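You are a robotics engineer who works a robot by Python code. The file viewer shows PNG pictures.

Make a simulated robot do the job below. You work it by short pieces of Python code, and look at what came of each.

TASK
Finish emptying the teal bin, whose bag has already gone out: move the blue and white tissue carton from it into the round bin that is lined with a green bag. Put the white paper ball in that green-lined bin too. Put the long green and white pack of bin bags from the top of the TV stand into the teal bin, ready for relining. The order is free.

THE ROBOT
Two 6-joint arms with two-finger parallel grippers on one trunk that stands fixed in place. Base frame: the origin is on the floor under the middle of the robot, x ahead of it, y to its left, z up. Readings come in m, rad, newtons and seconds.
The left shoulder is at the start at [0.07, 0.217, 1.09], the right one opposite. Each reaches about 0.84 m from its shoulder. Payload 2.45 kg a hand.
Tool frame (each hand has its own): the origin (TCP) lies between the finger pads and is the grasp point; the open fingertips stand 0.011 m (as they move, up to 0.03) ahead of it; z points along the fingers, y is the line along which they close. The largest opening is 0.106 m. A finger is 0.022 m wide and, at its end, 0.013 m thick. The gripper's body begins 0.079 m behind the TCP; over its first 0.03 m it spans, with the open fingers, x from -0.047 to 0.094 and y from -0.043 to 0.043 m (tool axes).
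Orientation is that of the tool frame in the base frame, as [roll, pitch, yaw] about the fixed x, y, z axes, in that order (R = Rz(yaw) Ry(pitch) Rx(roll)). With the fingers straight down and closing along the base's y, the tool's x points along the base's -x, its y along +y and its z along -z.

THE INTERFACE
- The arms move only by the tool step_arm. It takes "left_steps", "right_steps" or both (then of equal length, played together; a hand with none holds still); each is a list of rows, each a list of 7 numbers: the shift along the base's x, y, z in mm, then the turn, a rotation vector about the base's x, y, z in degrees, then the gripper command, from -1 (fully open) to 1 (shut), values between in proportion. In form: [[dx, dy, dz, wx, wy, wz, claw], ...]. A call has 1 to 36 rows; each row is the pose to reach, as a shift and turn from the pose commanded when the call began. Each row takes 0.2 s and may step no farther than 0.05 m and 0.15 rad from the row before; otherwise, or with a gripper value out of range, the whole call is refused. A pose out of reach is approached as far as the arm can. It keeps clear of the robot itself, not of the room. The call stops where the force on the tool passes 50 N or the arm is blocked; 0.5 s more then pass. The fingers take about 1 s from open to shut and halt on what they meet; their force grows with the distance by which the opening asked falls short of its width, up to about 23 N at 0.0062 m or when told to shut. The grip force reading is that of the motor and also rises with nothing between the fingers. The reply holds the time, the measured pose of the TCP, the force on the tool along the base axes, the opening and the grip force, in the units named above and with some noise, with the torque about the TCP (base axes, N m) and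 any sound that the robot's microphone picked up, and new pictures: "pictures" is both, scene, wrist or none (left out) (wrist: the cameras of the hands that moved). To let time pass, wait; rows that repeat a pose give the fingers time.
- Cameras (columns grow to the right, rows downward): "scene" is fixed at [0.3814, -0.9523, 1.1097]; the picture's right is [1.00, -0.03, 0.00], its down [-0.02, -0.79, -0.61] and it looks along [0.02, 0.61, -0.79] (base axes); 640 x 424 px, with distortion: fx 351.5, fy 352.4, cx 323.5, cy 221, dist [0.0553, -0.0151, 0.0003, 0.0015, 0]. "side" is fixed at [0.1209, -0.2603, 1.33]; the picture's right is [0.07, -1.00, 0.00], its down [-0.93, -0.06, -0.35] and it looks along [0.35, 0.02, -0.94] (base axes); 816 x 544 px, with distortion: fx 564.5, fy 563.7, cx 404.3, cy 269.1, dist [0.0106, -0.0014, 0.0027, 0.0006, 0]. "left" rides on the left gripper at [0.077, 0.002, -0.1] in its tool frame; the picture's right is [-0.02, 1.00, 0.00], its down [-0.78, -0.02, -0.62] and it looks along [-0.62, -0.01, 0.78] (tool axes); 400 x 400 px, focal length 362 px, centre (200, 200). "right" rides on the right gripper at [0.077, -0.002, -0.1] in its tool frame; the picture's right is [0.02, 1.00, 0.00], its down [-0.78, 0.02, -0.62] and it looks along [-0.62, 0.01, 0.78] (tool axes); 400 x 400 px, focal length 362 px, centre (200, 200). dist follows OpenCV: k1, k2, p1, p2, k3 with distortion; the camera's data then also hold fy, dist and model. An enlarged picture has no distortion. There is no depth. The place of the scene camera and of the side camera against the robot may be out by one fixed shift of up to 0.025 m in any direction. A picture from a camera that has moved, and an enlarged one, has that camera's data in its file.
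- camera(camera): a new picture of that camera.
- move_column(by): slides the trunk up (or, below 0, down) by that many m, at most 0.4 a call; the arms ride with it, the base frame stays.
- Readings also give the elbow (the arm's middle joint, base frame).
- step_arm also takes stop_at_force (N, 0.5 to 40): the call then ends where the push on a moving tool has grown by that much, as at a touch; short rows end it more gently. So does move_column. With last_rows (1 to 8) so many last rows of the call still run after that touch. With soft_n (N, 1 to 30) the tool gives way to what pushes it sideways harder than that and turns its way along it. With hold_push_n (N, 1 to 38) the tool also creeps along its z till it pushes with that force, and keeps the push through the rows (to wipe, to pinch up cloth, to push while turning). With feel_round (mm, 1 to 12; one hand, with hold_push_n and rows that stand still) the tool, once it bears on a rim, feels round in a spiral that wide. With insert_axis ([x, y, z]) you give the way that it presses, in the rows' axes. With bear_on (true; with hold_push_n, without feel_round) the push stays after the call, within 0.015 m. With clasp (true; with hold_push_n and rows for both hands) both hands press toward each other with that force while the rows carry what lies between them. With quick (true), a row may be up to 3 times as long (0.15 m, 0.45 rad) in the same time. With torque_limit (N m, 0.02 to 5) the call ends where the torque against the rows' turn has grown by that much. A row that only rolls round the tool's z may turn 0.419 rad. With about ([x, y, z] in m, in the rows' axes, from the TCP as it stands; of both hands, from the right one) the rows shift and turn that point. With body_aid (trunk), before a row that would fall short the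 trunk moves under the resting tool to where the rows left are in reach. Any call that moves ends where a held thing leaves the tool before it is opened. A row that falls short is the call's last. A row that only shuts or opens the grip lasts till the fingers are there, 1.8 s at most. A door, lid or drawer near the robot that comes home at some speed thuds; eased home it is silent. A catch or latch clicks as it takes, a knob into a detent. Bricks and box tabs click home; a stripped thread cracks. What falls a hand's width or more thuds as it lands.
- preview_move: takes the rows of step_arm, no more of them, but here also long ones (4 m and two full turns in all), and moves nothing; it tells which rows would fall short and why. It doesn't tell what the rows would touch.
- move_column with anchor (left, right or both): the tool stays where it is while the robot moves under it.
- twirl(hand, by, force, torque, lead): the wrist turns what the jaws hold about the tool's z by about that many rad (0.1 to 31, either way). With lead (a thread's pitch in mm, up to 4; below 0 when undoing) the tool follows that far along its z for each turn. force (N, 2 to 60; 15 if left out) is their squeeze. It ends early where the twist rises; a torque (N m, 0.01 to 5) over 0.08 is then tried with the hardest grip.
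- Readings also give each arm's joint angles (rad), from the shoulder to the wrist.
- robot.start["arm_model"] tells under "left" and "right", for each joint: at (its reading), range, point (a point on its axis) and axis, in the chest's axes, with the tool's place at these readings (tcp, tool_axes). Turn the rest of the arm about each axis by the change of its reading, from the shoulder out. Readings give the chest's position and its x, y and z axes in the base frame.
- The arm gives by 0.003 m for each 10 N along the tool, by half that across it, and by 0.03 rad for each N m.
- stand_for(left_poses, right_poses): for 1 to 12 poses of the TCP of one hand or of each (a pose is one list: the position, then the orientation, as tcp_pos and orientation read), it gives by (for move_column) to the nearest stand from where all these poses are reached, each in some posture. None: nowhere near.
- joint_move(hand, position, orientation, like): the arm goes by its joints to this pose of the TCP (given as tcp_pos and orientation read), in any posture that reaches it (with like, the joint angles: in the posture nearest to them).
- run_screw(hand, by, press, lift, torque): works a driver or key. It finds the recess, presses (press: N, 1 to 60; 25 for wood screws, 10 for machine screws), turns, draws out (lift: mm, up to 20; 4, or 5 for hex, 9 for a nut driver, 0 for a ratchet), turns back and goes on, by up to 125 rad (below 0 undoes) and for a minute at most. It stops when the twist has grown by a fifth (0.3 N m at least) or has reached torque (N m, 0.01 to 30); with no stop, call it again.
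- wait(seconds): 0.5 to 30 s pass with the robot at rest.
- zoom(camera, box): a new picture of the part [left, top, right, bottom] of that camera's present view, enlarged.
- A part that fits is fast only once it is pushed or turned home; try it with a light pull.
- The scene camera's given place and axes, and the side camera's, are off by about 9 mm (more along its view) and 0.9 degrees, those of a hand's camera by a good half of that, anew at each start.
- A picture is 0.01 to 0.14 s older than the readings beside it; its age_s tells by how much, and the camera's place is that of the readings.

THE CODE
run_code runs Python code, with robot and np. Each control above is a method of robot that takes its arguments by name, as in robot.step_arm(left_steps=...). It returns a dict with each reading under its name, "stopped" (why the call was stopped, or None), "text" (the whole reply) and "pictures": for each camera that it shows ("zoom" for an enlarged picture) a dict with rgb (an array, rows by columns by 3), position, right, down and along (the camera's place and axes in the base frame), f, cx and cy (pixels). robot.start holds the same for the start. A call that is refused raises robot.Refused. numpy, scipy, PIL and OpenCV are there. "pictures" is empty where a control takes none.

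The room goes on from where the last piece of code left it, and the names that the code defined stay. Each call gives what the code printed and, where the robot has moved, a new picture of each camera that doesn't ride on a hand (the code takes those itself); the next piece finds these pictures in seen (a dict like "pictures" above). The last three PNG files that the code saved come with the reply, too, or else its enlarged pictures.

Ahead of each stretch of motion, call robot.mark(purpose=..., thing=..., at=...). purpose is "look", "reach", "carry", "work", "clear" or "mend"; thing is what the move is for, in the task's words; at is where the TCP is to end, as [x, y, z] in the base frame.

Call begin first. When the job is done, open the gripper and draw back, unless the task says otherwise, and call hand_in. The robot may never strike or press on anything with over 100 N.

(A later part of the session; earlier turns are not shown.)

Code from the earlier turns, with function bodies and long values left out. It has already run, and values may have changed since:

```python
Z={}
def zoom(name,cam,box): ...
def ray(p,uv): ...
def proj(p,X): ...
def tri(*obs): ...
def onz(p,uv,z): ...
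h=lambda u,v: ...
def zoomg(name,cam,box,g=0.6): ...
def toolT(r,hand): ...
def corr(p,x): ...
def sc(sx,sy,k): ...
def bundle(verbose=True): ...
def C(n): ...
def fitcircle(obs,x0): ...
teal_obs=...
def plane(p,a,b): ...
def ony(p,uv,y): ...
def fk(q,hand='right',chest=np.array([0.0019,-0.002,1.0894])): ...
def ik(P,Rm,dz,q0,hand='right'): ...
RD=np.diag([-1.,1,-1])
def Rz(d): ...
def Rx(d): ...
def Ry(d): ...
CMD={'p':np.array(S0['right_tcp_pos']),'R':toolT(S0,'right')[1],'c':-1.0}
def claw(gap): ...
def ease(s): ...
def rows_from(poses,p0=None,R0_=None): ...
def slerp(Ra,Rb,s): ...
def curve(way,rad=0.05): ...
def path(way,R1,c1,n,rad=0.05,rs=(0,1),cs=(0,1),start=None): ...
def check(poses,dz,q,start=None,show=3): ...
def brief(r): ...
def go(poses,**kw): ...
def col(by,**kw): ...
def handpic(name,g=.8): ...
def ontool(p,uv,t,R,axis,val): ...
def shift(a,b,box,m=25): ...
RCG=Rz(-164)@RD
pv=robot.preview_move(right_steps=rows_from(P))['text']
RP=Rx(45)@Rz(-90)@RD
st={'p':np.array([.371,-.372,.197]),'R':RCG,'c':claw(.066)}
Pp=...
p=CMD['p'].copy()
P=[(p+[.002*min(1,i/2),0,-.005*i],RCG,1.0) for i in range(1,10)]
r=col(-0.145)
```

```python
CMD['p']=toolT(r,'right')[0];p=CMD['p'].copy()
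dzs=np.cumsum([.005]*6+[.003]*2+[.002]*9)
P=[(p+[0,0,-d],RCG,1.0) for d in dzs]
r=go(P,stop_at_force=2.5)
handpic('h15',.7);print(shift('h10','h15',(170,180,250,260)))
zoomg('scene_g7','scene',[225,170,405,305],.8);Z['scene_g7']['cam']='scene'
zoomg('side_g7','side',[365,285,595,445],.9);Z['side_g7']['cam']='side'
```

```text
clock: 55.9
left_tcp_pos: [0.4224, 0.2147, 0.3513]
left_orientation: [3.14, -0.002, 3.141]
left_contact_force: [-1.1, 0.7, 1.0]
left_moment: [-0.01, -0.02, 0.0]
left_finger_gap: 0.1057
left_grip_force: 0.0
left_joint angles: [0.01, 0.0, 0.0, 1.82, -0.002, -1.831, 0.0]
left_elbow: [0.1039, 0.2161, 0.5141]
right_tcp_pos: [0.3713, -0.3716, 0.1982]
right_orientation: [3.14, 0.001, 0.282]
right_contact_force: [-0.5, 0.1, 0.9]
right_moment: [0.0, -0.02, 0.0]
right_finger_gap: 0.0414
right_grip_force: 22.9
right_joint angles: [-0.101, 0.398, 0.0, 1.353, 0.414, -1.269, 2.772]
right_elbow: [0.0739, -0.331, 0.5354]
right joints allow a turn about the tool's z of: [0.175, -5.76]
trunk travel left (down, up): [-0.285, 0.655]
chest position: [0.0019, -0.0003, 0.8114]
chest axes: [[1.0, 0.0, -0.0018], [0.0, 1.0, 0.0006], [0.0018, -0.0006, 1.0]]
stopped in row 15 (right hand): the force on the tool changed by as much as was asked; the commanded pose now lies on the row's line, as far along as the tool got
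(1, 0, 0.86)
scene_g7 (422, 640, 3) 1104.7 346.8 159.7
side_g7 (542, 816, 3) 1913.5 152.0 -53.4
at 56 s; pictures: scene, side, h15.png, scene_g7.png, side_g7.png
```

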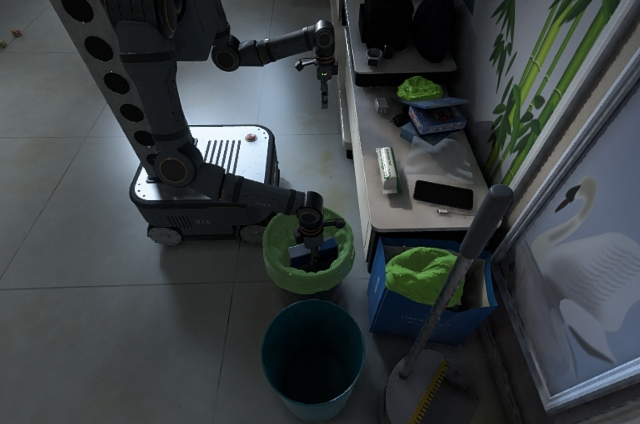

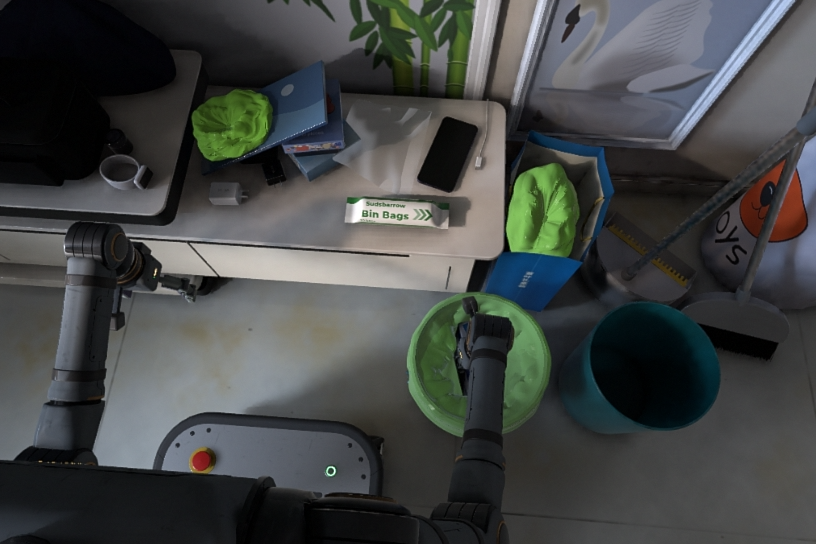

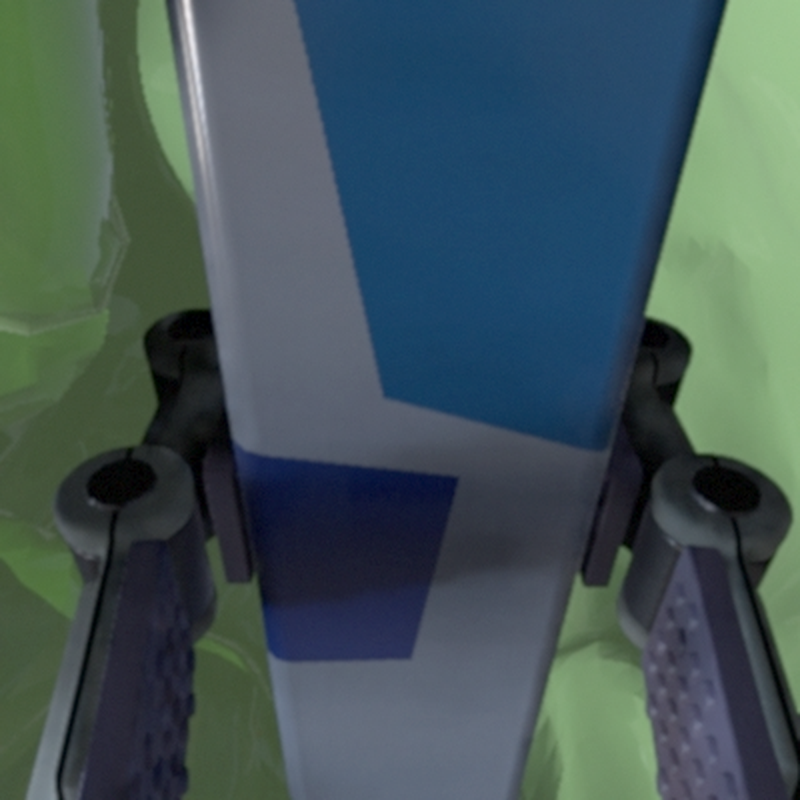

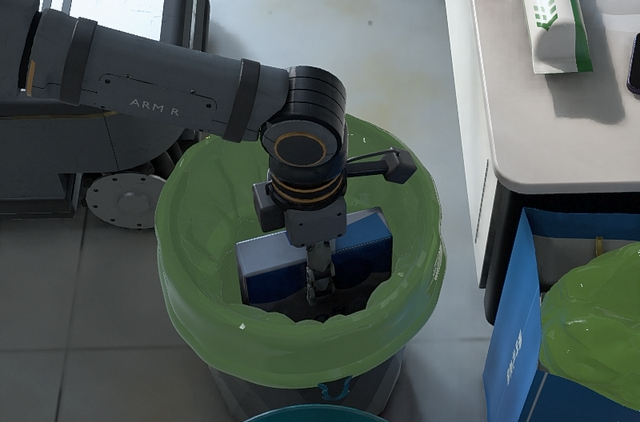

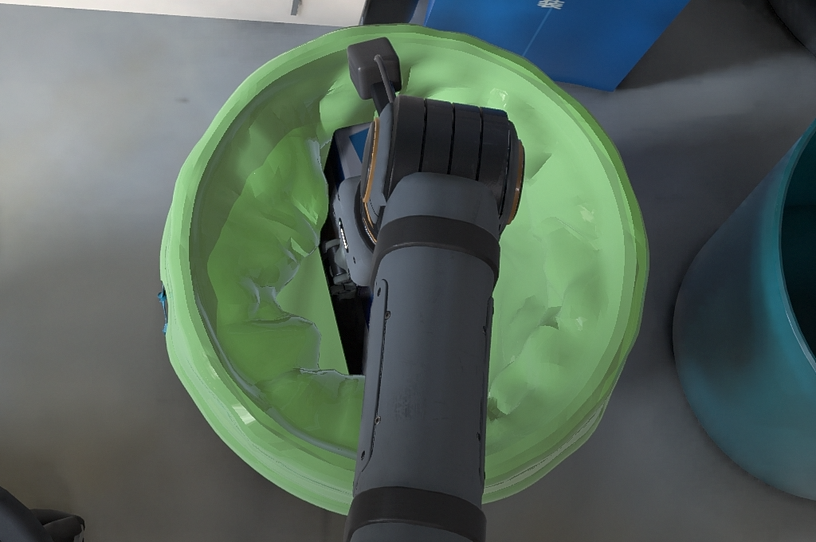

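```python
CMD['R']=RCG;CMD['c']=1.0
RP=Rx(48)@Rz(-90)@RD
p=CMD['p'].copy()
Pa=[(p,RCG,claw(.060))]
st={'p':p,'R':RCG,'c':claw(.060)}
Pp=path([[p[0],p[1],.315],[.47,-.325,.445],[.6003,-.252,.455],[.6003,-.248,.432]],RP,claw(.082),24,rad=[.04,.08,.02],rs=(.22,.97),cs=(.3,.8),start=st)
q=check(Pa+Pp,-.278,np.array(r['right_joint angles']),show=2)
pv=robot.preview_move(right_steps=rows_from(Pa+Pp))['text'];print(pv)
assert 'every row is in reach' in pv
robot.mark(purpose='clear',thing='blue and white tissue carton',at=p.round(3).tolist())
r=go(Pa)
assert r['right_finger_gap']>.052
robot.mark(purpose='reach',thing='long green and white pack of bin bags',at=[.600,-.248,.381])
r=go(Pp);RH16=r
handpic('h16',.9)
zoomg('scene_p2','scene',[330,110,490,230],.8);Z['scene_p2']['cam']='scene'
zoomg('scene_g8','scene',[225,170,405,305],.7);Z['scene_g8']['cam']='scene'
```

```text
0 [ 0.371 -0.372  0.198] [-0.1   0.4   0.    1.35  0.42 -1.27  2.77] err 0.0000 marg 0.23 [ 0.07 -0.33  0.54]
2 [ 0.371 -0.372  0.207] [-0.11  0.41  0.    1.38  0.43 -1.29  2.79] err 0.0000 marg 0.22 [ 0.07 -0.34  0.54]
4 [ 0.371 -0.372  0.231] [-0.14  0.45  0.    1.48  0.46 -1.35  2.82] err 0.0000 marg 0.18 [ 0.06 -0.35  0.54]
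6 [ 0.371 -0.372  0.267] [-0.17  0.52  0.    1.62  0.51 -1.44  2.88] err 0.0000 marg 0.12 [ 0.05 -0.36  0.55]
8 [ 0.377 -0.369  0.312] [-0.21  0.64  0.    1.75  0.66 -1.48  2.9 ] err 0.0000 marg 0.10 [ 0.05 -0.39  0.57]
10 [ 0.402 -0.357  0.355] [-0.18  0.76  0.    1.8   0.89 -1.44  2.75] err 0.0000 marg 0.25 [ 0.06 -0.42  0.59]
12 [ 0.434 -0.342  0.396] [-0.09  0.8   0.    1.77  1.09 -1.45  2.54] err 0.0000 marg 0.46 [ 0.08 -0.43  0.6 ]
14 [ 0.472 -0.323  0.429] [ 0.09  0.73  0.    1.66  1.18 -1.54  2.29] err 0.0000 marg 0.46 [ 0.12 -0.42  0.59]
16 [ 0.515 -0.3    0.447] [ 0.29  0.59  0.    1.46  1.18 -1.65  2.02] err 0.0000 marg 0.35 [ 0.17 -0.38  0.59]
18 [ 0.554 -0.278  0.451] [ 0.49  0.47  0.    1.2   1.14 -1.72  1.75] err 0.0000 marg 0.29 [ 0.22 -0.35  0.59]
20 [ 0.586 -0.26   0.454] [ 0.68  0.39  0.    0.9   1.09 -1.75  1.51] err 0.0000 marg 0.26 [ 0.27 -0.33  0.62]
22 [ 0.6  -0.25  0.44] [ 0.82  0.34  0.    0.63  1.04 -1.71  1.32] err 0.0000 marg 0.29 [ 0.3  -0.32  0.64]
24 [ 0.6   -0.248  0.432] [ 0.83  0.34  0.    0.58  1.03 -1.69  1.29] err 0.0000 marg 0.31 [ 0.3  -0.32  0.65]
max step 0.027471259794576305 0.12522184781818918
every row is in reach
clock: 56.6
left_tcp_pos: [0.4224, 0.2148, 0.3513]
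left_orientation: [3.14, -0.002, 3.141]
left_contact_force: [0.3, -0.1, -0.3]
left_mean force: [-0.23, 0.11, -0.24]
left_moment: [-0.01, 0.02, -0.01]
left_finger_gap: 0.1057
left_grip_force: 0.1
left_joint angles: [0.01, 0.0, 0.0, 1.82, -0.002, -1.831, 0.0]
left_elbow: [0.1014, 0.2136, 0.5149]
right_tcp_pos: [0.3715, -0.3718, 0.1981]
right_orientation: [3.141, 0.001, 0.282]
right_contact_force: [-0.4, 0.1, 0.6]
right_mean force: [0.3, 0.01, 0.34]
right_moment: [-0.02, 0.01, -0.02]
right_finger_gap: 0.0604
right_grip_force: 0.0
right_joint angles: [-0.099, 0.4, 0.0, 1.351, 0.415, -1.271, 2.772]
right_elbow: [0.0739, -0.331, 0.5354]
right joints allow a turn about the tool's z of: [0.175, -5.76]
trunk travel left (down, up): [-0.285, 0.655]
chest position: [0.002, -0.0003, 0.8114]
chest axes: [[1.0, 0.0, -0.0019], [0.0, 1.0, 0.0006], [0.0019, -0.0006, 1.0]]
clock: 61.8
left_tcp_pos: [0.4224, 0.2148, 0.3512]
left_orientation: [3.14, -0.002, 3.141]
left_contact_force: [0.4, -0.3, -0.5]
left_moment: [-0.02, 0.01, 0.0]
left_finger_gap: 0.1057
left_grip_force: 0.0
left_joint angles: [0.009, 0.0, 0.0, 1.822, -0.002, -1.831, 0.0]
left_elbow: [0.1032, 0.2161, 0.5139]
right_tcp_pos: [0.5985, -0.2483, 0.4304]
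right_orientation: [3.14, -0.839, 1.573]
right_contact_force: [-0.3, 0.4, 0.1]
right_moment: [0.0, -0.02, -0.01]
right_finger_gap: 0.0824
right_grip_force: 0.1
right_joint angles: [0.803, 0.34, 0.0, 0.634, 1.044, -1.702, 1.307]
right_elbow: [0.2922, -0.3139, 0.6347]
right joints allow a turn about the tool's z of: [1.571, -4.189]
trunk travel left (down, up): [-0.285, 0.655]
chest position: [0.0025, -0.0, 0.8126]
chest axes: [[1.0, 0.0, -0.003], [0.0, 1.0, 0.0006], [0.003, -0.0006, 1.0]]
scene_p2 (422, 640, 3) 1246.3 17.3 390.4
scene_g8 (422, 640, 3) 1104.7 346.8 159.7
at 62 s; pictures: scene, side, h16.png, scene_p2.png, scene_g8.png
```

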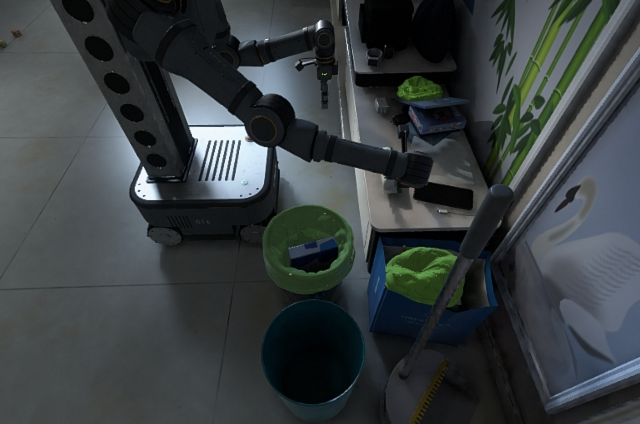

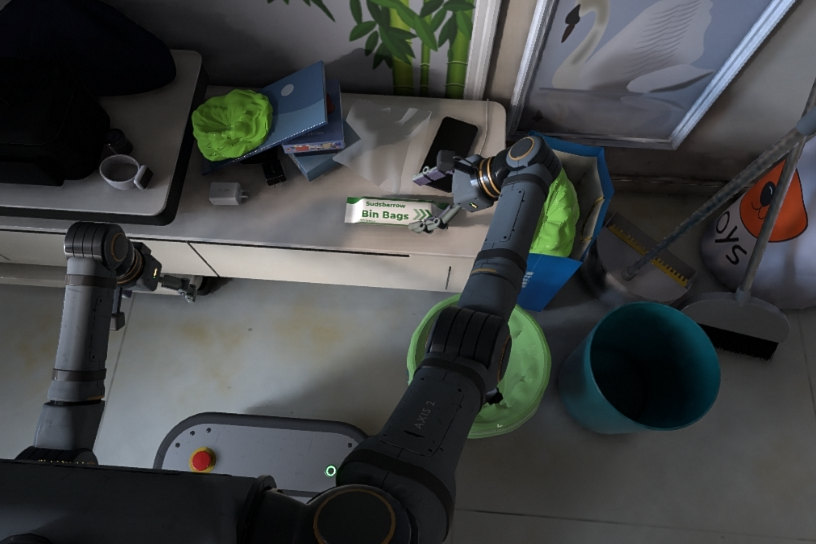

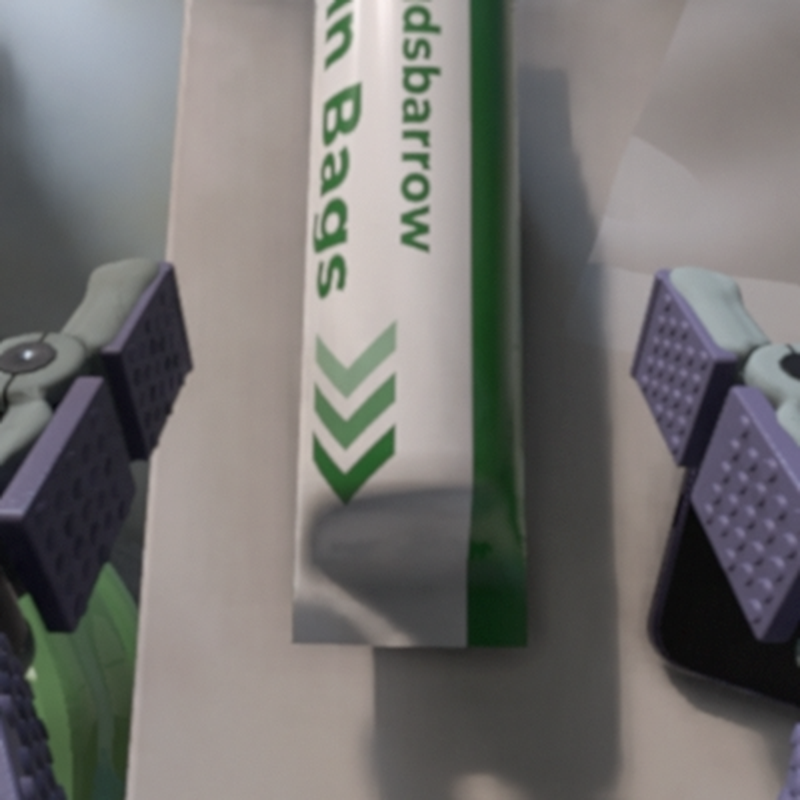

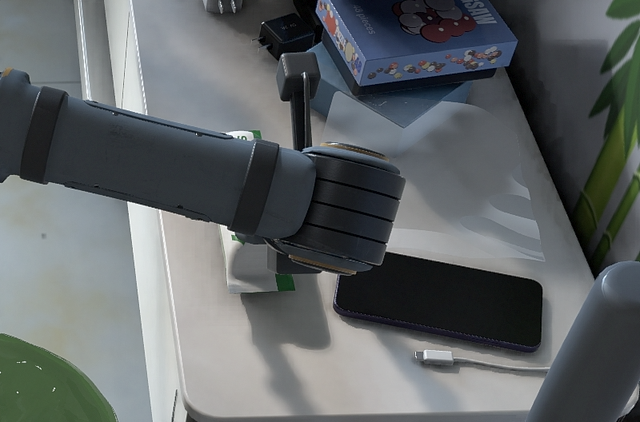

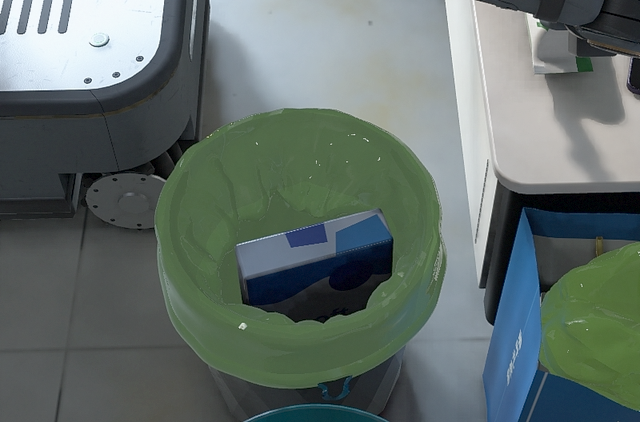

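```python
print([onz(C('h16'),h(*uv),.373) for uv in [(293,643),(526,647),(314,5),(512,5)]], tri((C('h16'),h(347,506)),(C('side_ball'),(246,260)),(C('scene_ball'),(264,114))))
r=col(-0.0485)
assert r['stopped'] is None
CMD['p']=toolT(r,'right')[0]
r=go([(CMD['p']+[.0012,0,0],RP,1.0)]*3);RH17=r
handpic('h17',.9)
zoomg('side_p3','side',[330,130,540,270],.9);Z['side_p3']['cam']='side'
```

```text
[array([ 0.5738, -0.2927,  0.373 ]), array([ 0.6259, -0.2929,  0.373 ]), array([ 0.5727, -0.1321,  0.373 ]), array([ 0.6248, -0.1308,  0.373 ])] (array([ 0.5868, -0.2644,  0.3951]), array([0.0015, 0.0013, 0.0005]))
clock: 63.0
left_tcp_pos: [0.4228, 0.2169, 0.3044]
left_orientation: [3.14, 0.0, 3.141]
left_contact_force: [0.1, -0.2, -0.2]
left_moment: [-0.01, -0.01, 0.0]
left_finger_gap: 0.1057
left_grip_force: 0.1
left_joint angles: [0.01, -0.002, 0.0, 1.824, -0.003, -1.831, -0.002]
left_elbow: [0.1032, 0.2146, 0.4661]
right_tcp_pos: [0.5979, -0.2481, 0.382]
right_orientation: [3.14, -0.839, 1.573]
right_contact_force: [-0.1, 0.5, 0.2]
right_moment: [0.01, -0.03, 0.0]
right_finger_gap: 0.0824
right_grip_force: 0.2
right_joint angles: [0.805, 0.34, 0.0, 0.632, 1.044, -1.702, 1.306]
right_elbow: [0.295, -0.3157, 0.5903]
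trunk travel left (down, up): [-0.237, 0.703]
chest position: [0.0021, -0.0005, 0.7639]
chest axes: [[1.0, 0.0, -0.0029], [0.0, 1.0, 0.0006], [0.0029, -0.0006, 1.0]]
clock: 64.7
left_tcp_pos: [0.4228, 0.2168, 0.3039]
left_orientation: [3.14, -0.002, 3.141]
left_contact_force: [0.6, -0.5, -0.3]
left_mean force: [0.4, -0.2, 0.12]
left_moment: [-0.04, 0.0, 0.0]
left_finger_gap: 0.1057
left_grip_force: 0.1
left_joint angles: [0.01, -0.002, 0.0, 1.82, -0.003, -1.831, -0.002]
left_elbow: [0.1032, 0.2146, 0.4661]
right_tcp_pos: [0.6004, -0.2478, 0.3838]
right_orientation: [-3.139, -0.841, 1.568]
right_contact_force: [-0.4, -0.9, 1.7]
right_mean force: [0.3, -0.47, 0.55]
right_moment: [-0.04, -0.01, 0.0]
right_finger_gap: 0.0494
right_grip_force: 22.4
right_joint angles: [0.822, 0.34, 0.0, 0.604, 1.037, -1.698, 1.297]
right_elbow: [0.2982, -0.3167, 0.5977]
right joints allow a turn about the tool's z of: [1.571, -4.189]
trunk travel left (down, up): [-0.237, 0.703]
chest position: [0.0021, -0.0005, 0.7641]
chest axes: [[1.0, 0.0, -0.0028], [0.0, 1.0, 0.0006], [0.0028, -0.0006, 1.0]]
side_p3 (542, 816, 3) 2178.3 289.7 538.3
at 65 s; pictures: scene, side, h17.png, side_p3.png
```

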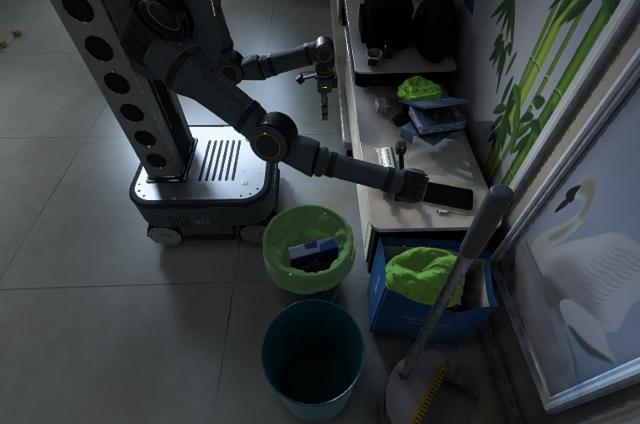

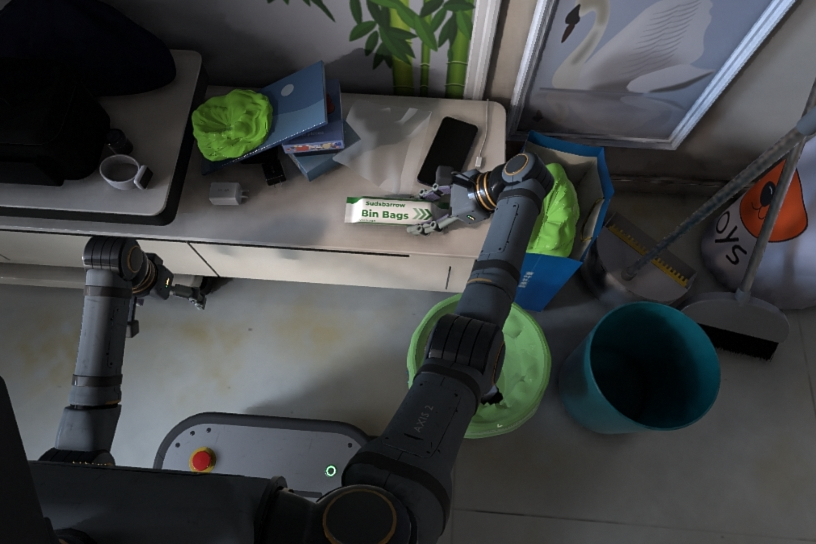

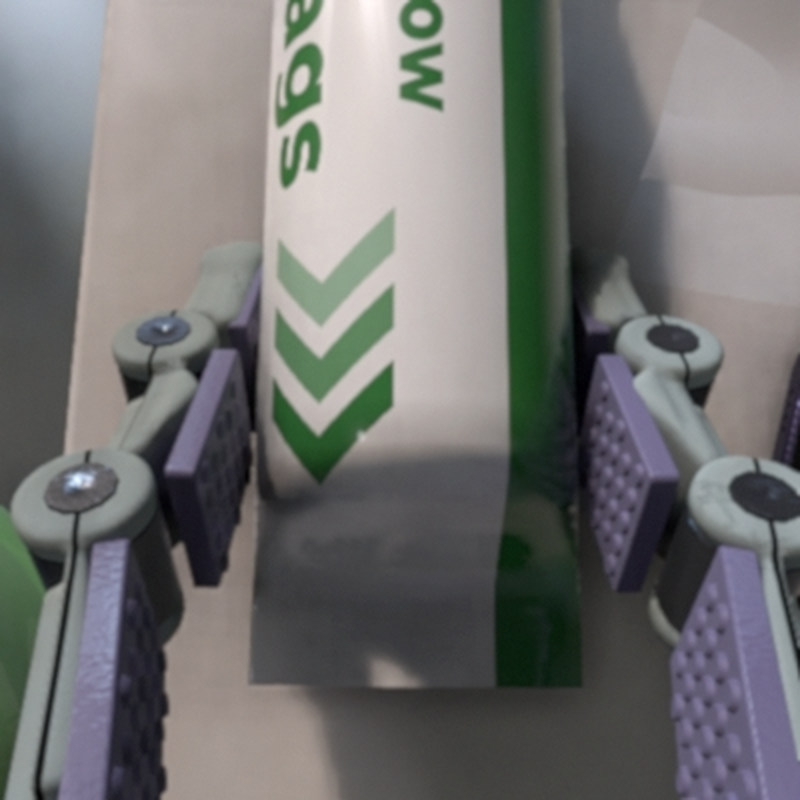

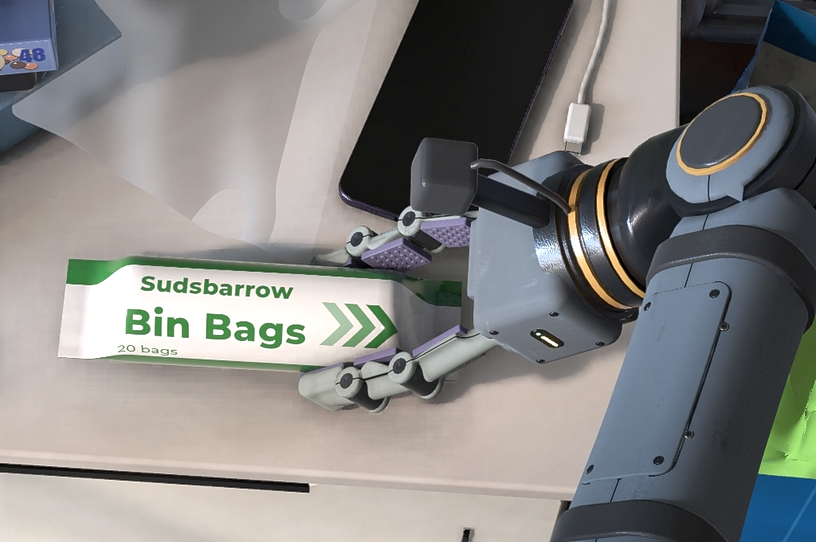

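```python
t,R=toolT(RH17,'right')
PK=np.array([R.T@(np.array(w)-t) for w in [(.574,-.103,.373),(.626,-.103,.373),(.574,-.294,.373),(.626,-.294,.373)]])
RT=Rx(-12)@Rz(-90)@RD
print((RT@PK.T).T)
st={'p':t+[0,0,.11],'R':RP,'c':1.0}
Pt=path([[.372,-.727,.475],[.372,-.727,.415]],RT,1.0,22,rad=[.06],rs=(.05,.9),start=st)
q=check(Pt,-.216,np.array(r['right_joint angles']),start=st,show=2)
print(np.array([p_+R_@PK[:2].mean(0) for p_,R_,c in Pt]))
print(ik(np.array([.372,-.727,.135]),RT,-.475,q))
robot.mark(purpose='carry',thing='long green and white pack of bin bags',at=[.372,-.727,.14])
r=col(0.11)
handpic('h18',.9);print(shift('h17','h18',(135,100,205,250)))
zoomg('side_p4','side',[330,110,570,270],.9);Z['side_p4']['cam']='side'
```

```text
[[-0.0265  0.0626 -0.131 ]
 [ 0.0255  0.0627 -0.131 ]
 [-0.0263 -0.0324  0.0347]
 [ 0.0257 -0.0323  0.0347]]
0 [ 0.599 -0.251  0.494] [ 0.83  0.34  0.    0.58  1.03 -1.7   1.29] err 0.0000 marg 0.31 [ 0.3  -0.32  0.71]
2 [ 0.588 -0.274  0.493] [ 0.8   0.39  0.    0.61  1.06 -1.72  1.27] err 0.0000 marg 0.29 [ 0.29 -0.33  0.7 ]
4 [ 0.568 -0.315  0.491] [ 0.71  0.46  0.    0.76  1.05 -1.76  1.3 ] err 0.0000 marg 0.25 [ 0.27 -0.35  0.69]
6 [ 0.542 -0.371  0.489] [ 0.62  0.56  0.    0.89  1.03 -1.78  1.3 ] err 0.0000 marg 0.23 [ 0.24 -0.37  0.69]
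8 [ 0.511 -0.435  0.486] [ 0.53  0.68  0.    0.99  1.   -1.77  1.28] err 0.0000 marg 0.24 [ 0.21 -0.4   0.69]
10 [ 0.478 -0.505  0.484] [ 0.43  0.8   0.    1.05  0.98 -1.72  1.23] err 0.0000 marg 0.29 [ 0.18 -0.43  0.7 ]
12 [ 0.445 -0.574  0.481] [ 0.33  0.92  0.    1.07  0.97 -1.62  1.18] err 0.0000 marg 0.39 [ 0.16 -0.45  0.71]
14 [ 0.414 -0.639  0.478] [ 0.23  1.02  0.    1.05  0.95 -1.5   1.13] err 0.0000 marg 0.51 [ 0.13 -0.47  0.73]
16 [ 0.388 -0.694  0.474] [ 0.16  1.08  0.    0.99  0.91 -1.37  1.09] err 0.0000 marg 0.64 [ 0.12 -0.48  0.74]
18 [ 0.374 -0.723  0.443] [ 0.24  1.01  0.    0.8   0.82 -1.27  0.97] err 0.0000 marg 0.74 [ 0.14 -0.47  0.73]
20 [ 0.372 -0.727  0.418] [ 0.33  0.95  0.    0.66  0.75 -1.21  0.9 ] err 0.0000 marg 0.63 [ 0.15 -0.46  0.72]
21 [ 0.372 -0.727  0.415] [ 0.35  0.95  0.    0.64  0.74 -1.2   0.89] err 0.0000 marg 0.61 [ 0.16 -0.46  0.72]
max step 0.03871864732507923 0.08376839915436614
[[ 0.5984 -0.1061  0.4824]
 [ 0.5942 -0.115   0.4821]
 [ 0.5875 -0.1291  0.4814]
 [ 0.5786 -0.1485  0.4742]
 [ 0.5677 -0.1724  0.4654]
 [ 0.5552 -0.2006  0.4555]
 [ 0.5413 -0.2325  0.4446]
 [ 0.5263 -0.2677  0.433 ]
 [ 0.5105 -0.3057  0.4212]
 [ 0.4941 -0.3458  0.4094]
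 [ 0.4775 -0.3875  0.3979]
 [ 0.4608 -0.43    0.3871]
 [ 0.4444 -0.4726  0.377 ]
 [ 0.4286 -0.5144  0.368 ]
 [ 0.4136 -0.5545  0.3601]
 [ 0.3997 -0.5921  0.3534]
 [ 0.3874 -0.626   0.345 ]
 [ 0.3781 -0.6505  0.3299]
 [ 0.3734 -0.6603  0.3124]
 [ 0.3719 -0.6636  0.2972]
 [ 0.3715 -0.6643  0.2874]
 [ 0.3715 -0.6644  0.284 ]]
(array([ 0.445 ,  0.8946,  0.    ,  0.4929,  0.6674, -1.1281,  0.8268]), np.float64(1.7751636219558234e-09), np.float64(0.45797315957651163), array([ 0.1774, -0.4493,  0.4605]))
clock: 66.5
left_tcp_pos: [0.4233, 0.2169, 0.4127]
left_orientation: [3.14, -0.004, 3.141]
left_contact_force: [0.7, 0.3, -0.2]
left_moment: [-0.01, -0.01, 0.06]
left_finger_gap: 0.1057
left_grip_force: 0.1
left_joint angles: [0.009, 0.0, 0.0, 1.822, -0.002, -1.831, 0.0]
left_elbow: [0.0989, 0.2149, 0.5755]
right_tcp_pos: [0.5993, -0.2475, 0.491]
right_orientation: [-3.138, -0.837, 1.566]
right_contact_force: [-0.2, -0.3, -2.2]
right_moment: [-0.13, 0.04, -0.01]
right_finger_gap: 0.0494
right_grip_force: 23.2
right_joint angles: [0.819, 0.339, 0.0, 0.607, 1.035, -1.698, 1.299]
right_elbow: [0.2975, -0.316, 0.7029]
trunk travel left (down, up): [-0.347, 0.593]
chest position: [0.0034, -0.0012, 0.8734]
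chest axes: [[1.0, 0.0, -0.0033], [0.0, 1.0, 0.0006], [0.0033, -0.0006, 1.0]]
(0, -4, 0.99)
side_p4 (542, 816, 3) 1905.9 254.0 538.7
at 67 s; pictures: scene, side, h18.png, side_p4.png
```

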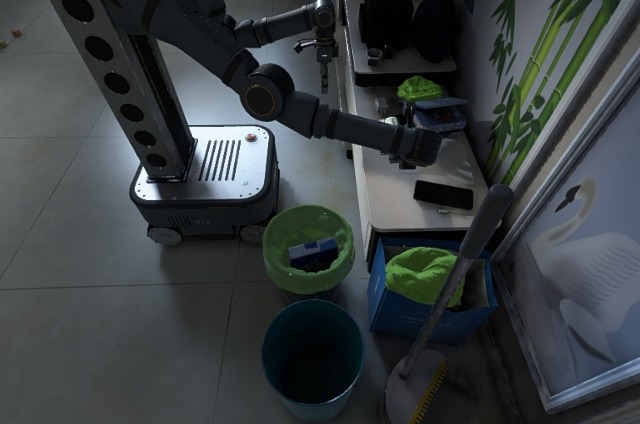

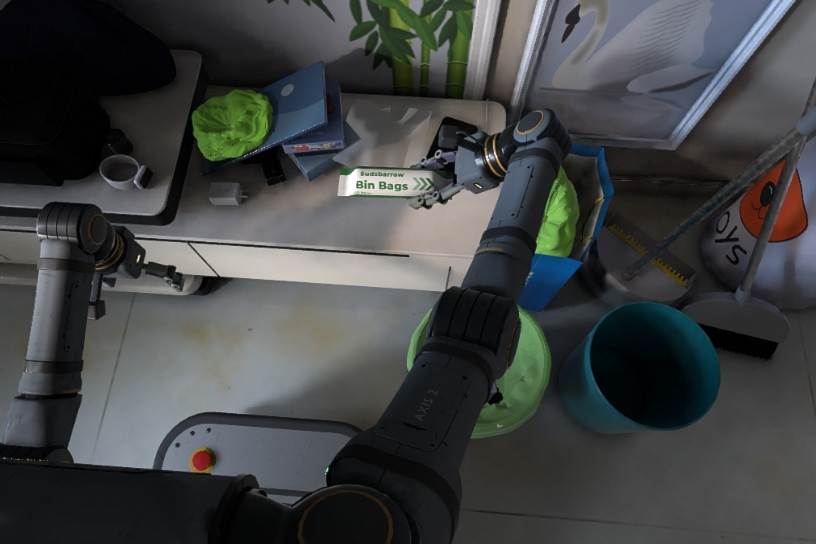

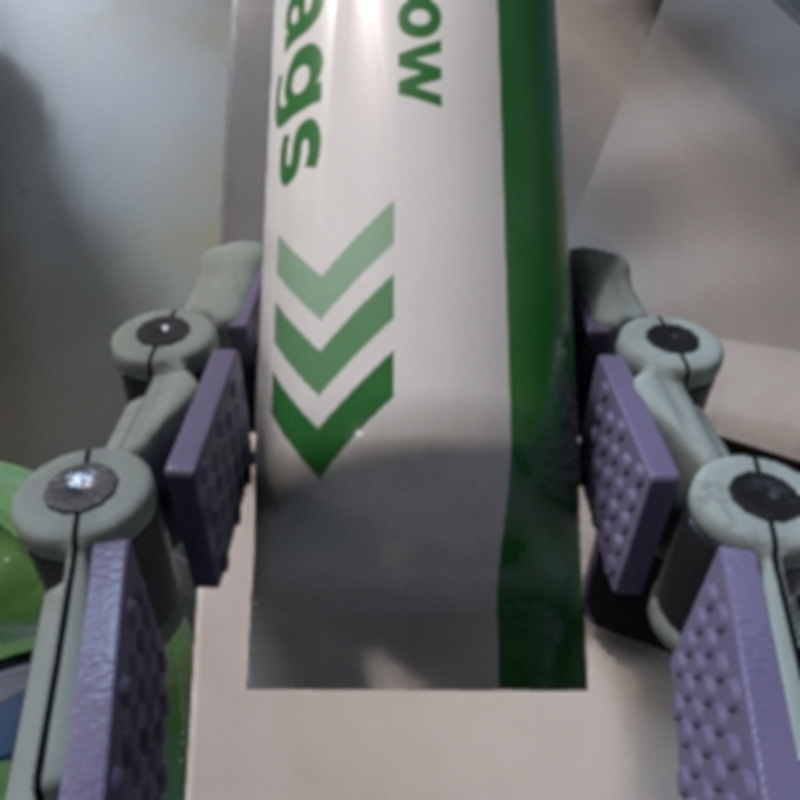

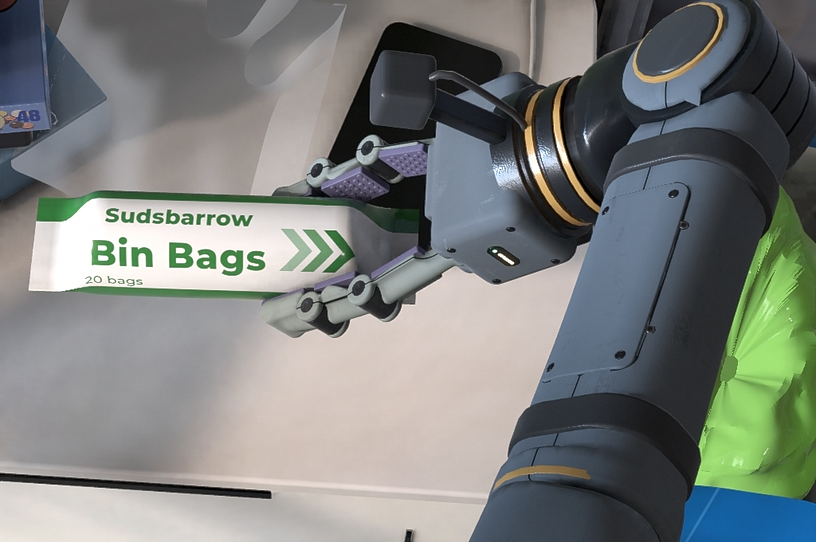

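```python
t,R=toolT(r,'right')
def onx(p,uv,x):
    o,d=ray(p,uv);return o+d*(x-o[0])/d[0]
print('far end',onx(C('side_p4'),(38,199),.6255)-t,onx(C('side_p4'),(29,290),.573)-t)
CMD['p']=t
Pt=path([[.372,-.725,.478],[.372,-.725,.415]],RT,1.0,22,rad=[.06],rs=(.05,.9))
pv=robot.preview_move(right_steps=rows_from(Pt))['text'];print(pv)
assert 'every row is in reach' in pv
r=go(Pt);RH19=r
handpic('h19',.8);print(shift('h17','h19',(135,100,205,250)))
zoomg('side_t8','side',[550,260,816,450],.7);Z['side_t8']['cam']='side'
zoomg('scene_t8','scene',[225,250,425,424],.7);Z['scene_t8']['cam']='scene'
```

```text
far end [ 0.0262  0.1441 -0.014 ] [-0.0263  0.1423 -0.012 ]
every row is in reach
clock: 71.9
left_tcp_pos: [0.4221, 0.2167, 0.4127]
left_orientation: [3.14, -0.002, 3.141]
left_contact_force: [-0.2, -0.3, -0.6]
left_moment: [-0.01, -0.03, 0.0]
left_finger_gap: 0.1057
left_grip_force: 0.0
left_joint angles: [0.009, 0.0, 0.0, 1.822, 0.0, -1.831, 0.0]
left_elbow: [0.1042, 0.2169, 0.5753]
right_tcp_pos: [0.3724, -0.7272, 0.4151]
right_orientation: [-3.139, 0.206, 1.57]
right_contact_force: [0.3, -0.1, -2.0]
right_moment: [-0.08, -0.03, -0.02]
right_finger_gap: 0.0494
right_grip_force: 22.7
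right_joint angles: [0.318, 0.96, 0.0, 0.681, 0.759, -1.21, 0.908]
right_elbow: [0.1498, -0.4603, 0.7217]
right joints allow a turn about the tool's z of: [2.094, -3.84]
trunk travel left (down, up): [-0.347, 0.593]
chest position: [0.002, -0.002, 0.8734]
chest axes: [[1.0, 0.0, -0.0023], [0.0, 1.0, 0.002], [0.0023, -0.002, 1.0]]
(-1, -4, 0.74)
side_t8 (542, 816, 3) 1609.2 -360.7 27.9
scene_t8 (422, 640, 3) 871.4 316.5 -71.3
at 72 s; pictures: scene, side, h19.png, side_t8.png, scene_t8.png
```

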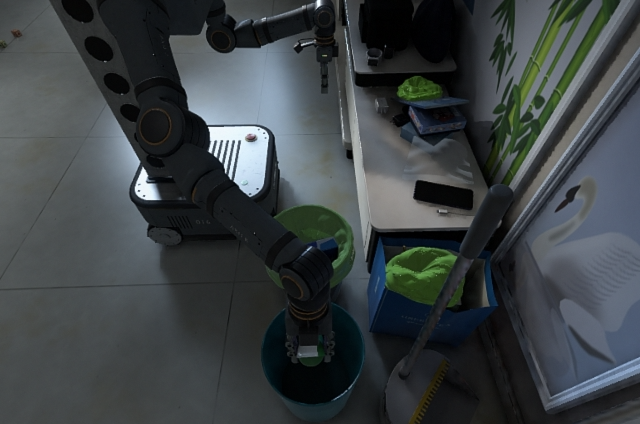

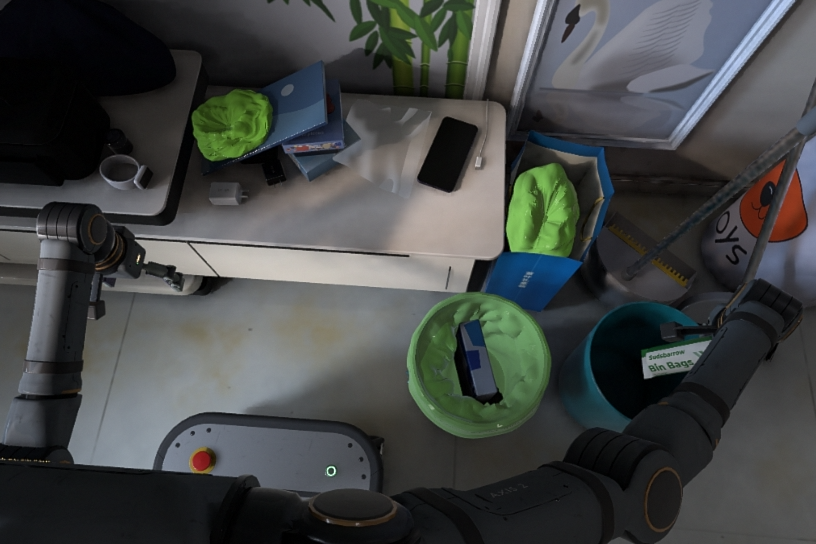

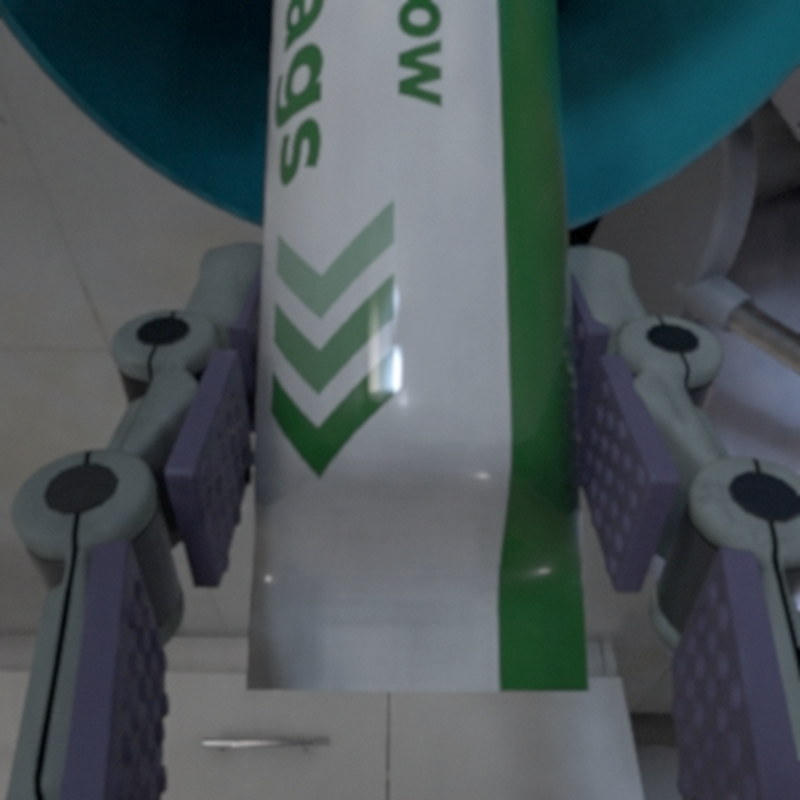

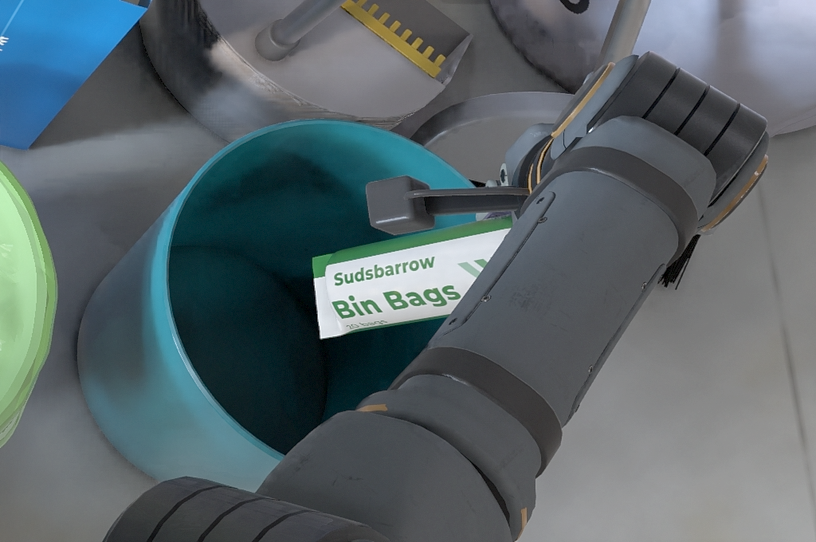

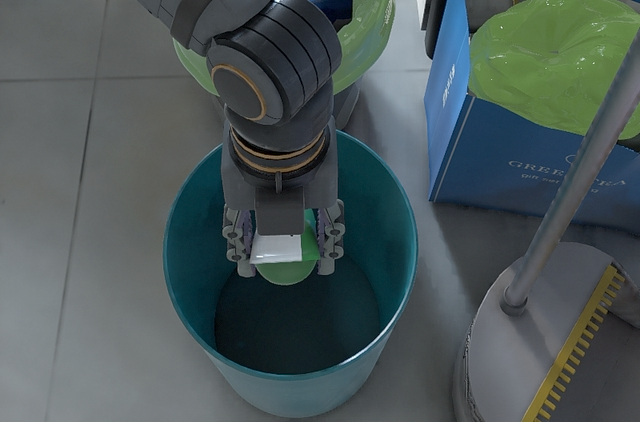

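```python
print('teal rim',fitcircle(teal_obs+[('h19',[h(0,35),h(130,160),h(255,225),h(575,230),h(700,158),h(795,65)]),('h7',[h(80,697),h(250,752),h(420,771),h(600,760),h(750,722)])],[.37,-.67,.3,.12]))
t,R=toolT(RH19,'right')
for nm,v in {'box':[(-.047,.016,-.093)],'cam':[(.108,.021,-.105),(.108,-.021,-.105)],'knuckle':[(-.014,.062,-.04),(-.014,-.062,-.04)],'pack':PK}.items():
    for w in v:
        X=t+R@np.array(w);print(nm,X-[0,0,.277],np.hypot(X[0]-.372,X[1]+.682).round(3))
r=col(-0.255)
handpic('h20',.6);print(shift('h19','h20',(135,100,205,250)))
zoomg('side_t9','side',[550,280,740,450],.6);Z['side_t9']['cam']='side'
zoomg('scene_t9','scene',[245,285,385,424],.6);Z['scene_t9']['cam']='scene'
```

```text
teal rim (array([ 0.3719, -0.6822,  0.2906,  0.1172]), np.float64(0.0025081372428161774))
box [ 0.3886 -0.7542  0.2387] 0.074
cam [ 0.3938 -0.6     0.2187] 0.085
cam [ 0.3518 -0.6     0.2188] 0.084
knuckle [ 0.4345 -0.7328  0.18  ] 0.081
knuckle [ 0.3105 -0.7326  0.1803] 0.08
pack [ 0.3456 -0.6641  0.0074] 0.032
pack [ 0.3976 -0.6641  0.0073] 0.031
pack [ 0.3461 -0.7597  0.1728] 0.082
pack [ 0.3981 -0.7596  0.1726] 0.082
clock: 75.4
left_tcp_pos: [0.4227, 0.2153, 0.1593]
left_orientation: [3.14, -0.002, 3.141]
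left_contact_force: [-0.4, -0.2, 0.2]
left_moment: [-0.02, 0.02, -0.01]
left_finger_gap: 0.1057
left_grip_force: 0.1
left_joint angles: [0.012, -0.002, 0.0, 1.822, -0.002, -1.833, 0.0]
left_elbow: [0.1025, 0.216, 0.3242]
right_tcp_pos: [0.3703, -0.726, 0.1621]
right_orientation: [-3.141, 0.206, 1.57]
right_contact_force: [0.3, 0.3, -2.1]
right_moment: [-0.03, 0.02, 0.02]
right_finger_gap: 0.0494
right_grip_force: 23.1
right_joint angles: [0.305, 0.967, 0.0, 0.695, 0.768, -1.211, 0.915]
right_elbow: [0.1501, -0.4613, 0.4662]
trunk travel left (down, up): [-0.092, 0.848]
chest position: [0.001, -0.0015, 0.6179]
chest axes: [[1.0, 0.0, -0.0023], [0.0, 1.0, 0.002], [0.0023, -0.002, 1.0]]
(14, -17, 0.49)
side_t9 (542, 816, 3) 1800.1 -356.2 -33.0
scene_t9 (422, 640, 3) 1094.6 346.4 -198.0
at 75 s; pictures: scene, side, h20.png, side_t9.png, scene_t9.png
```

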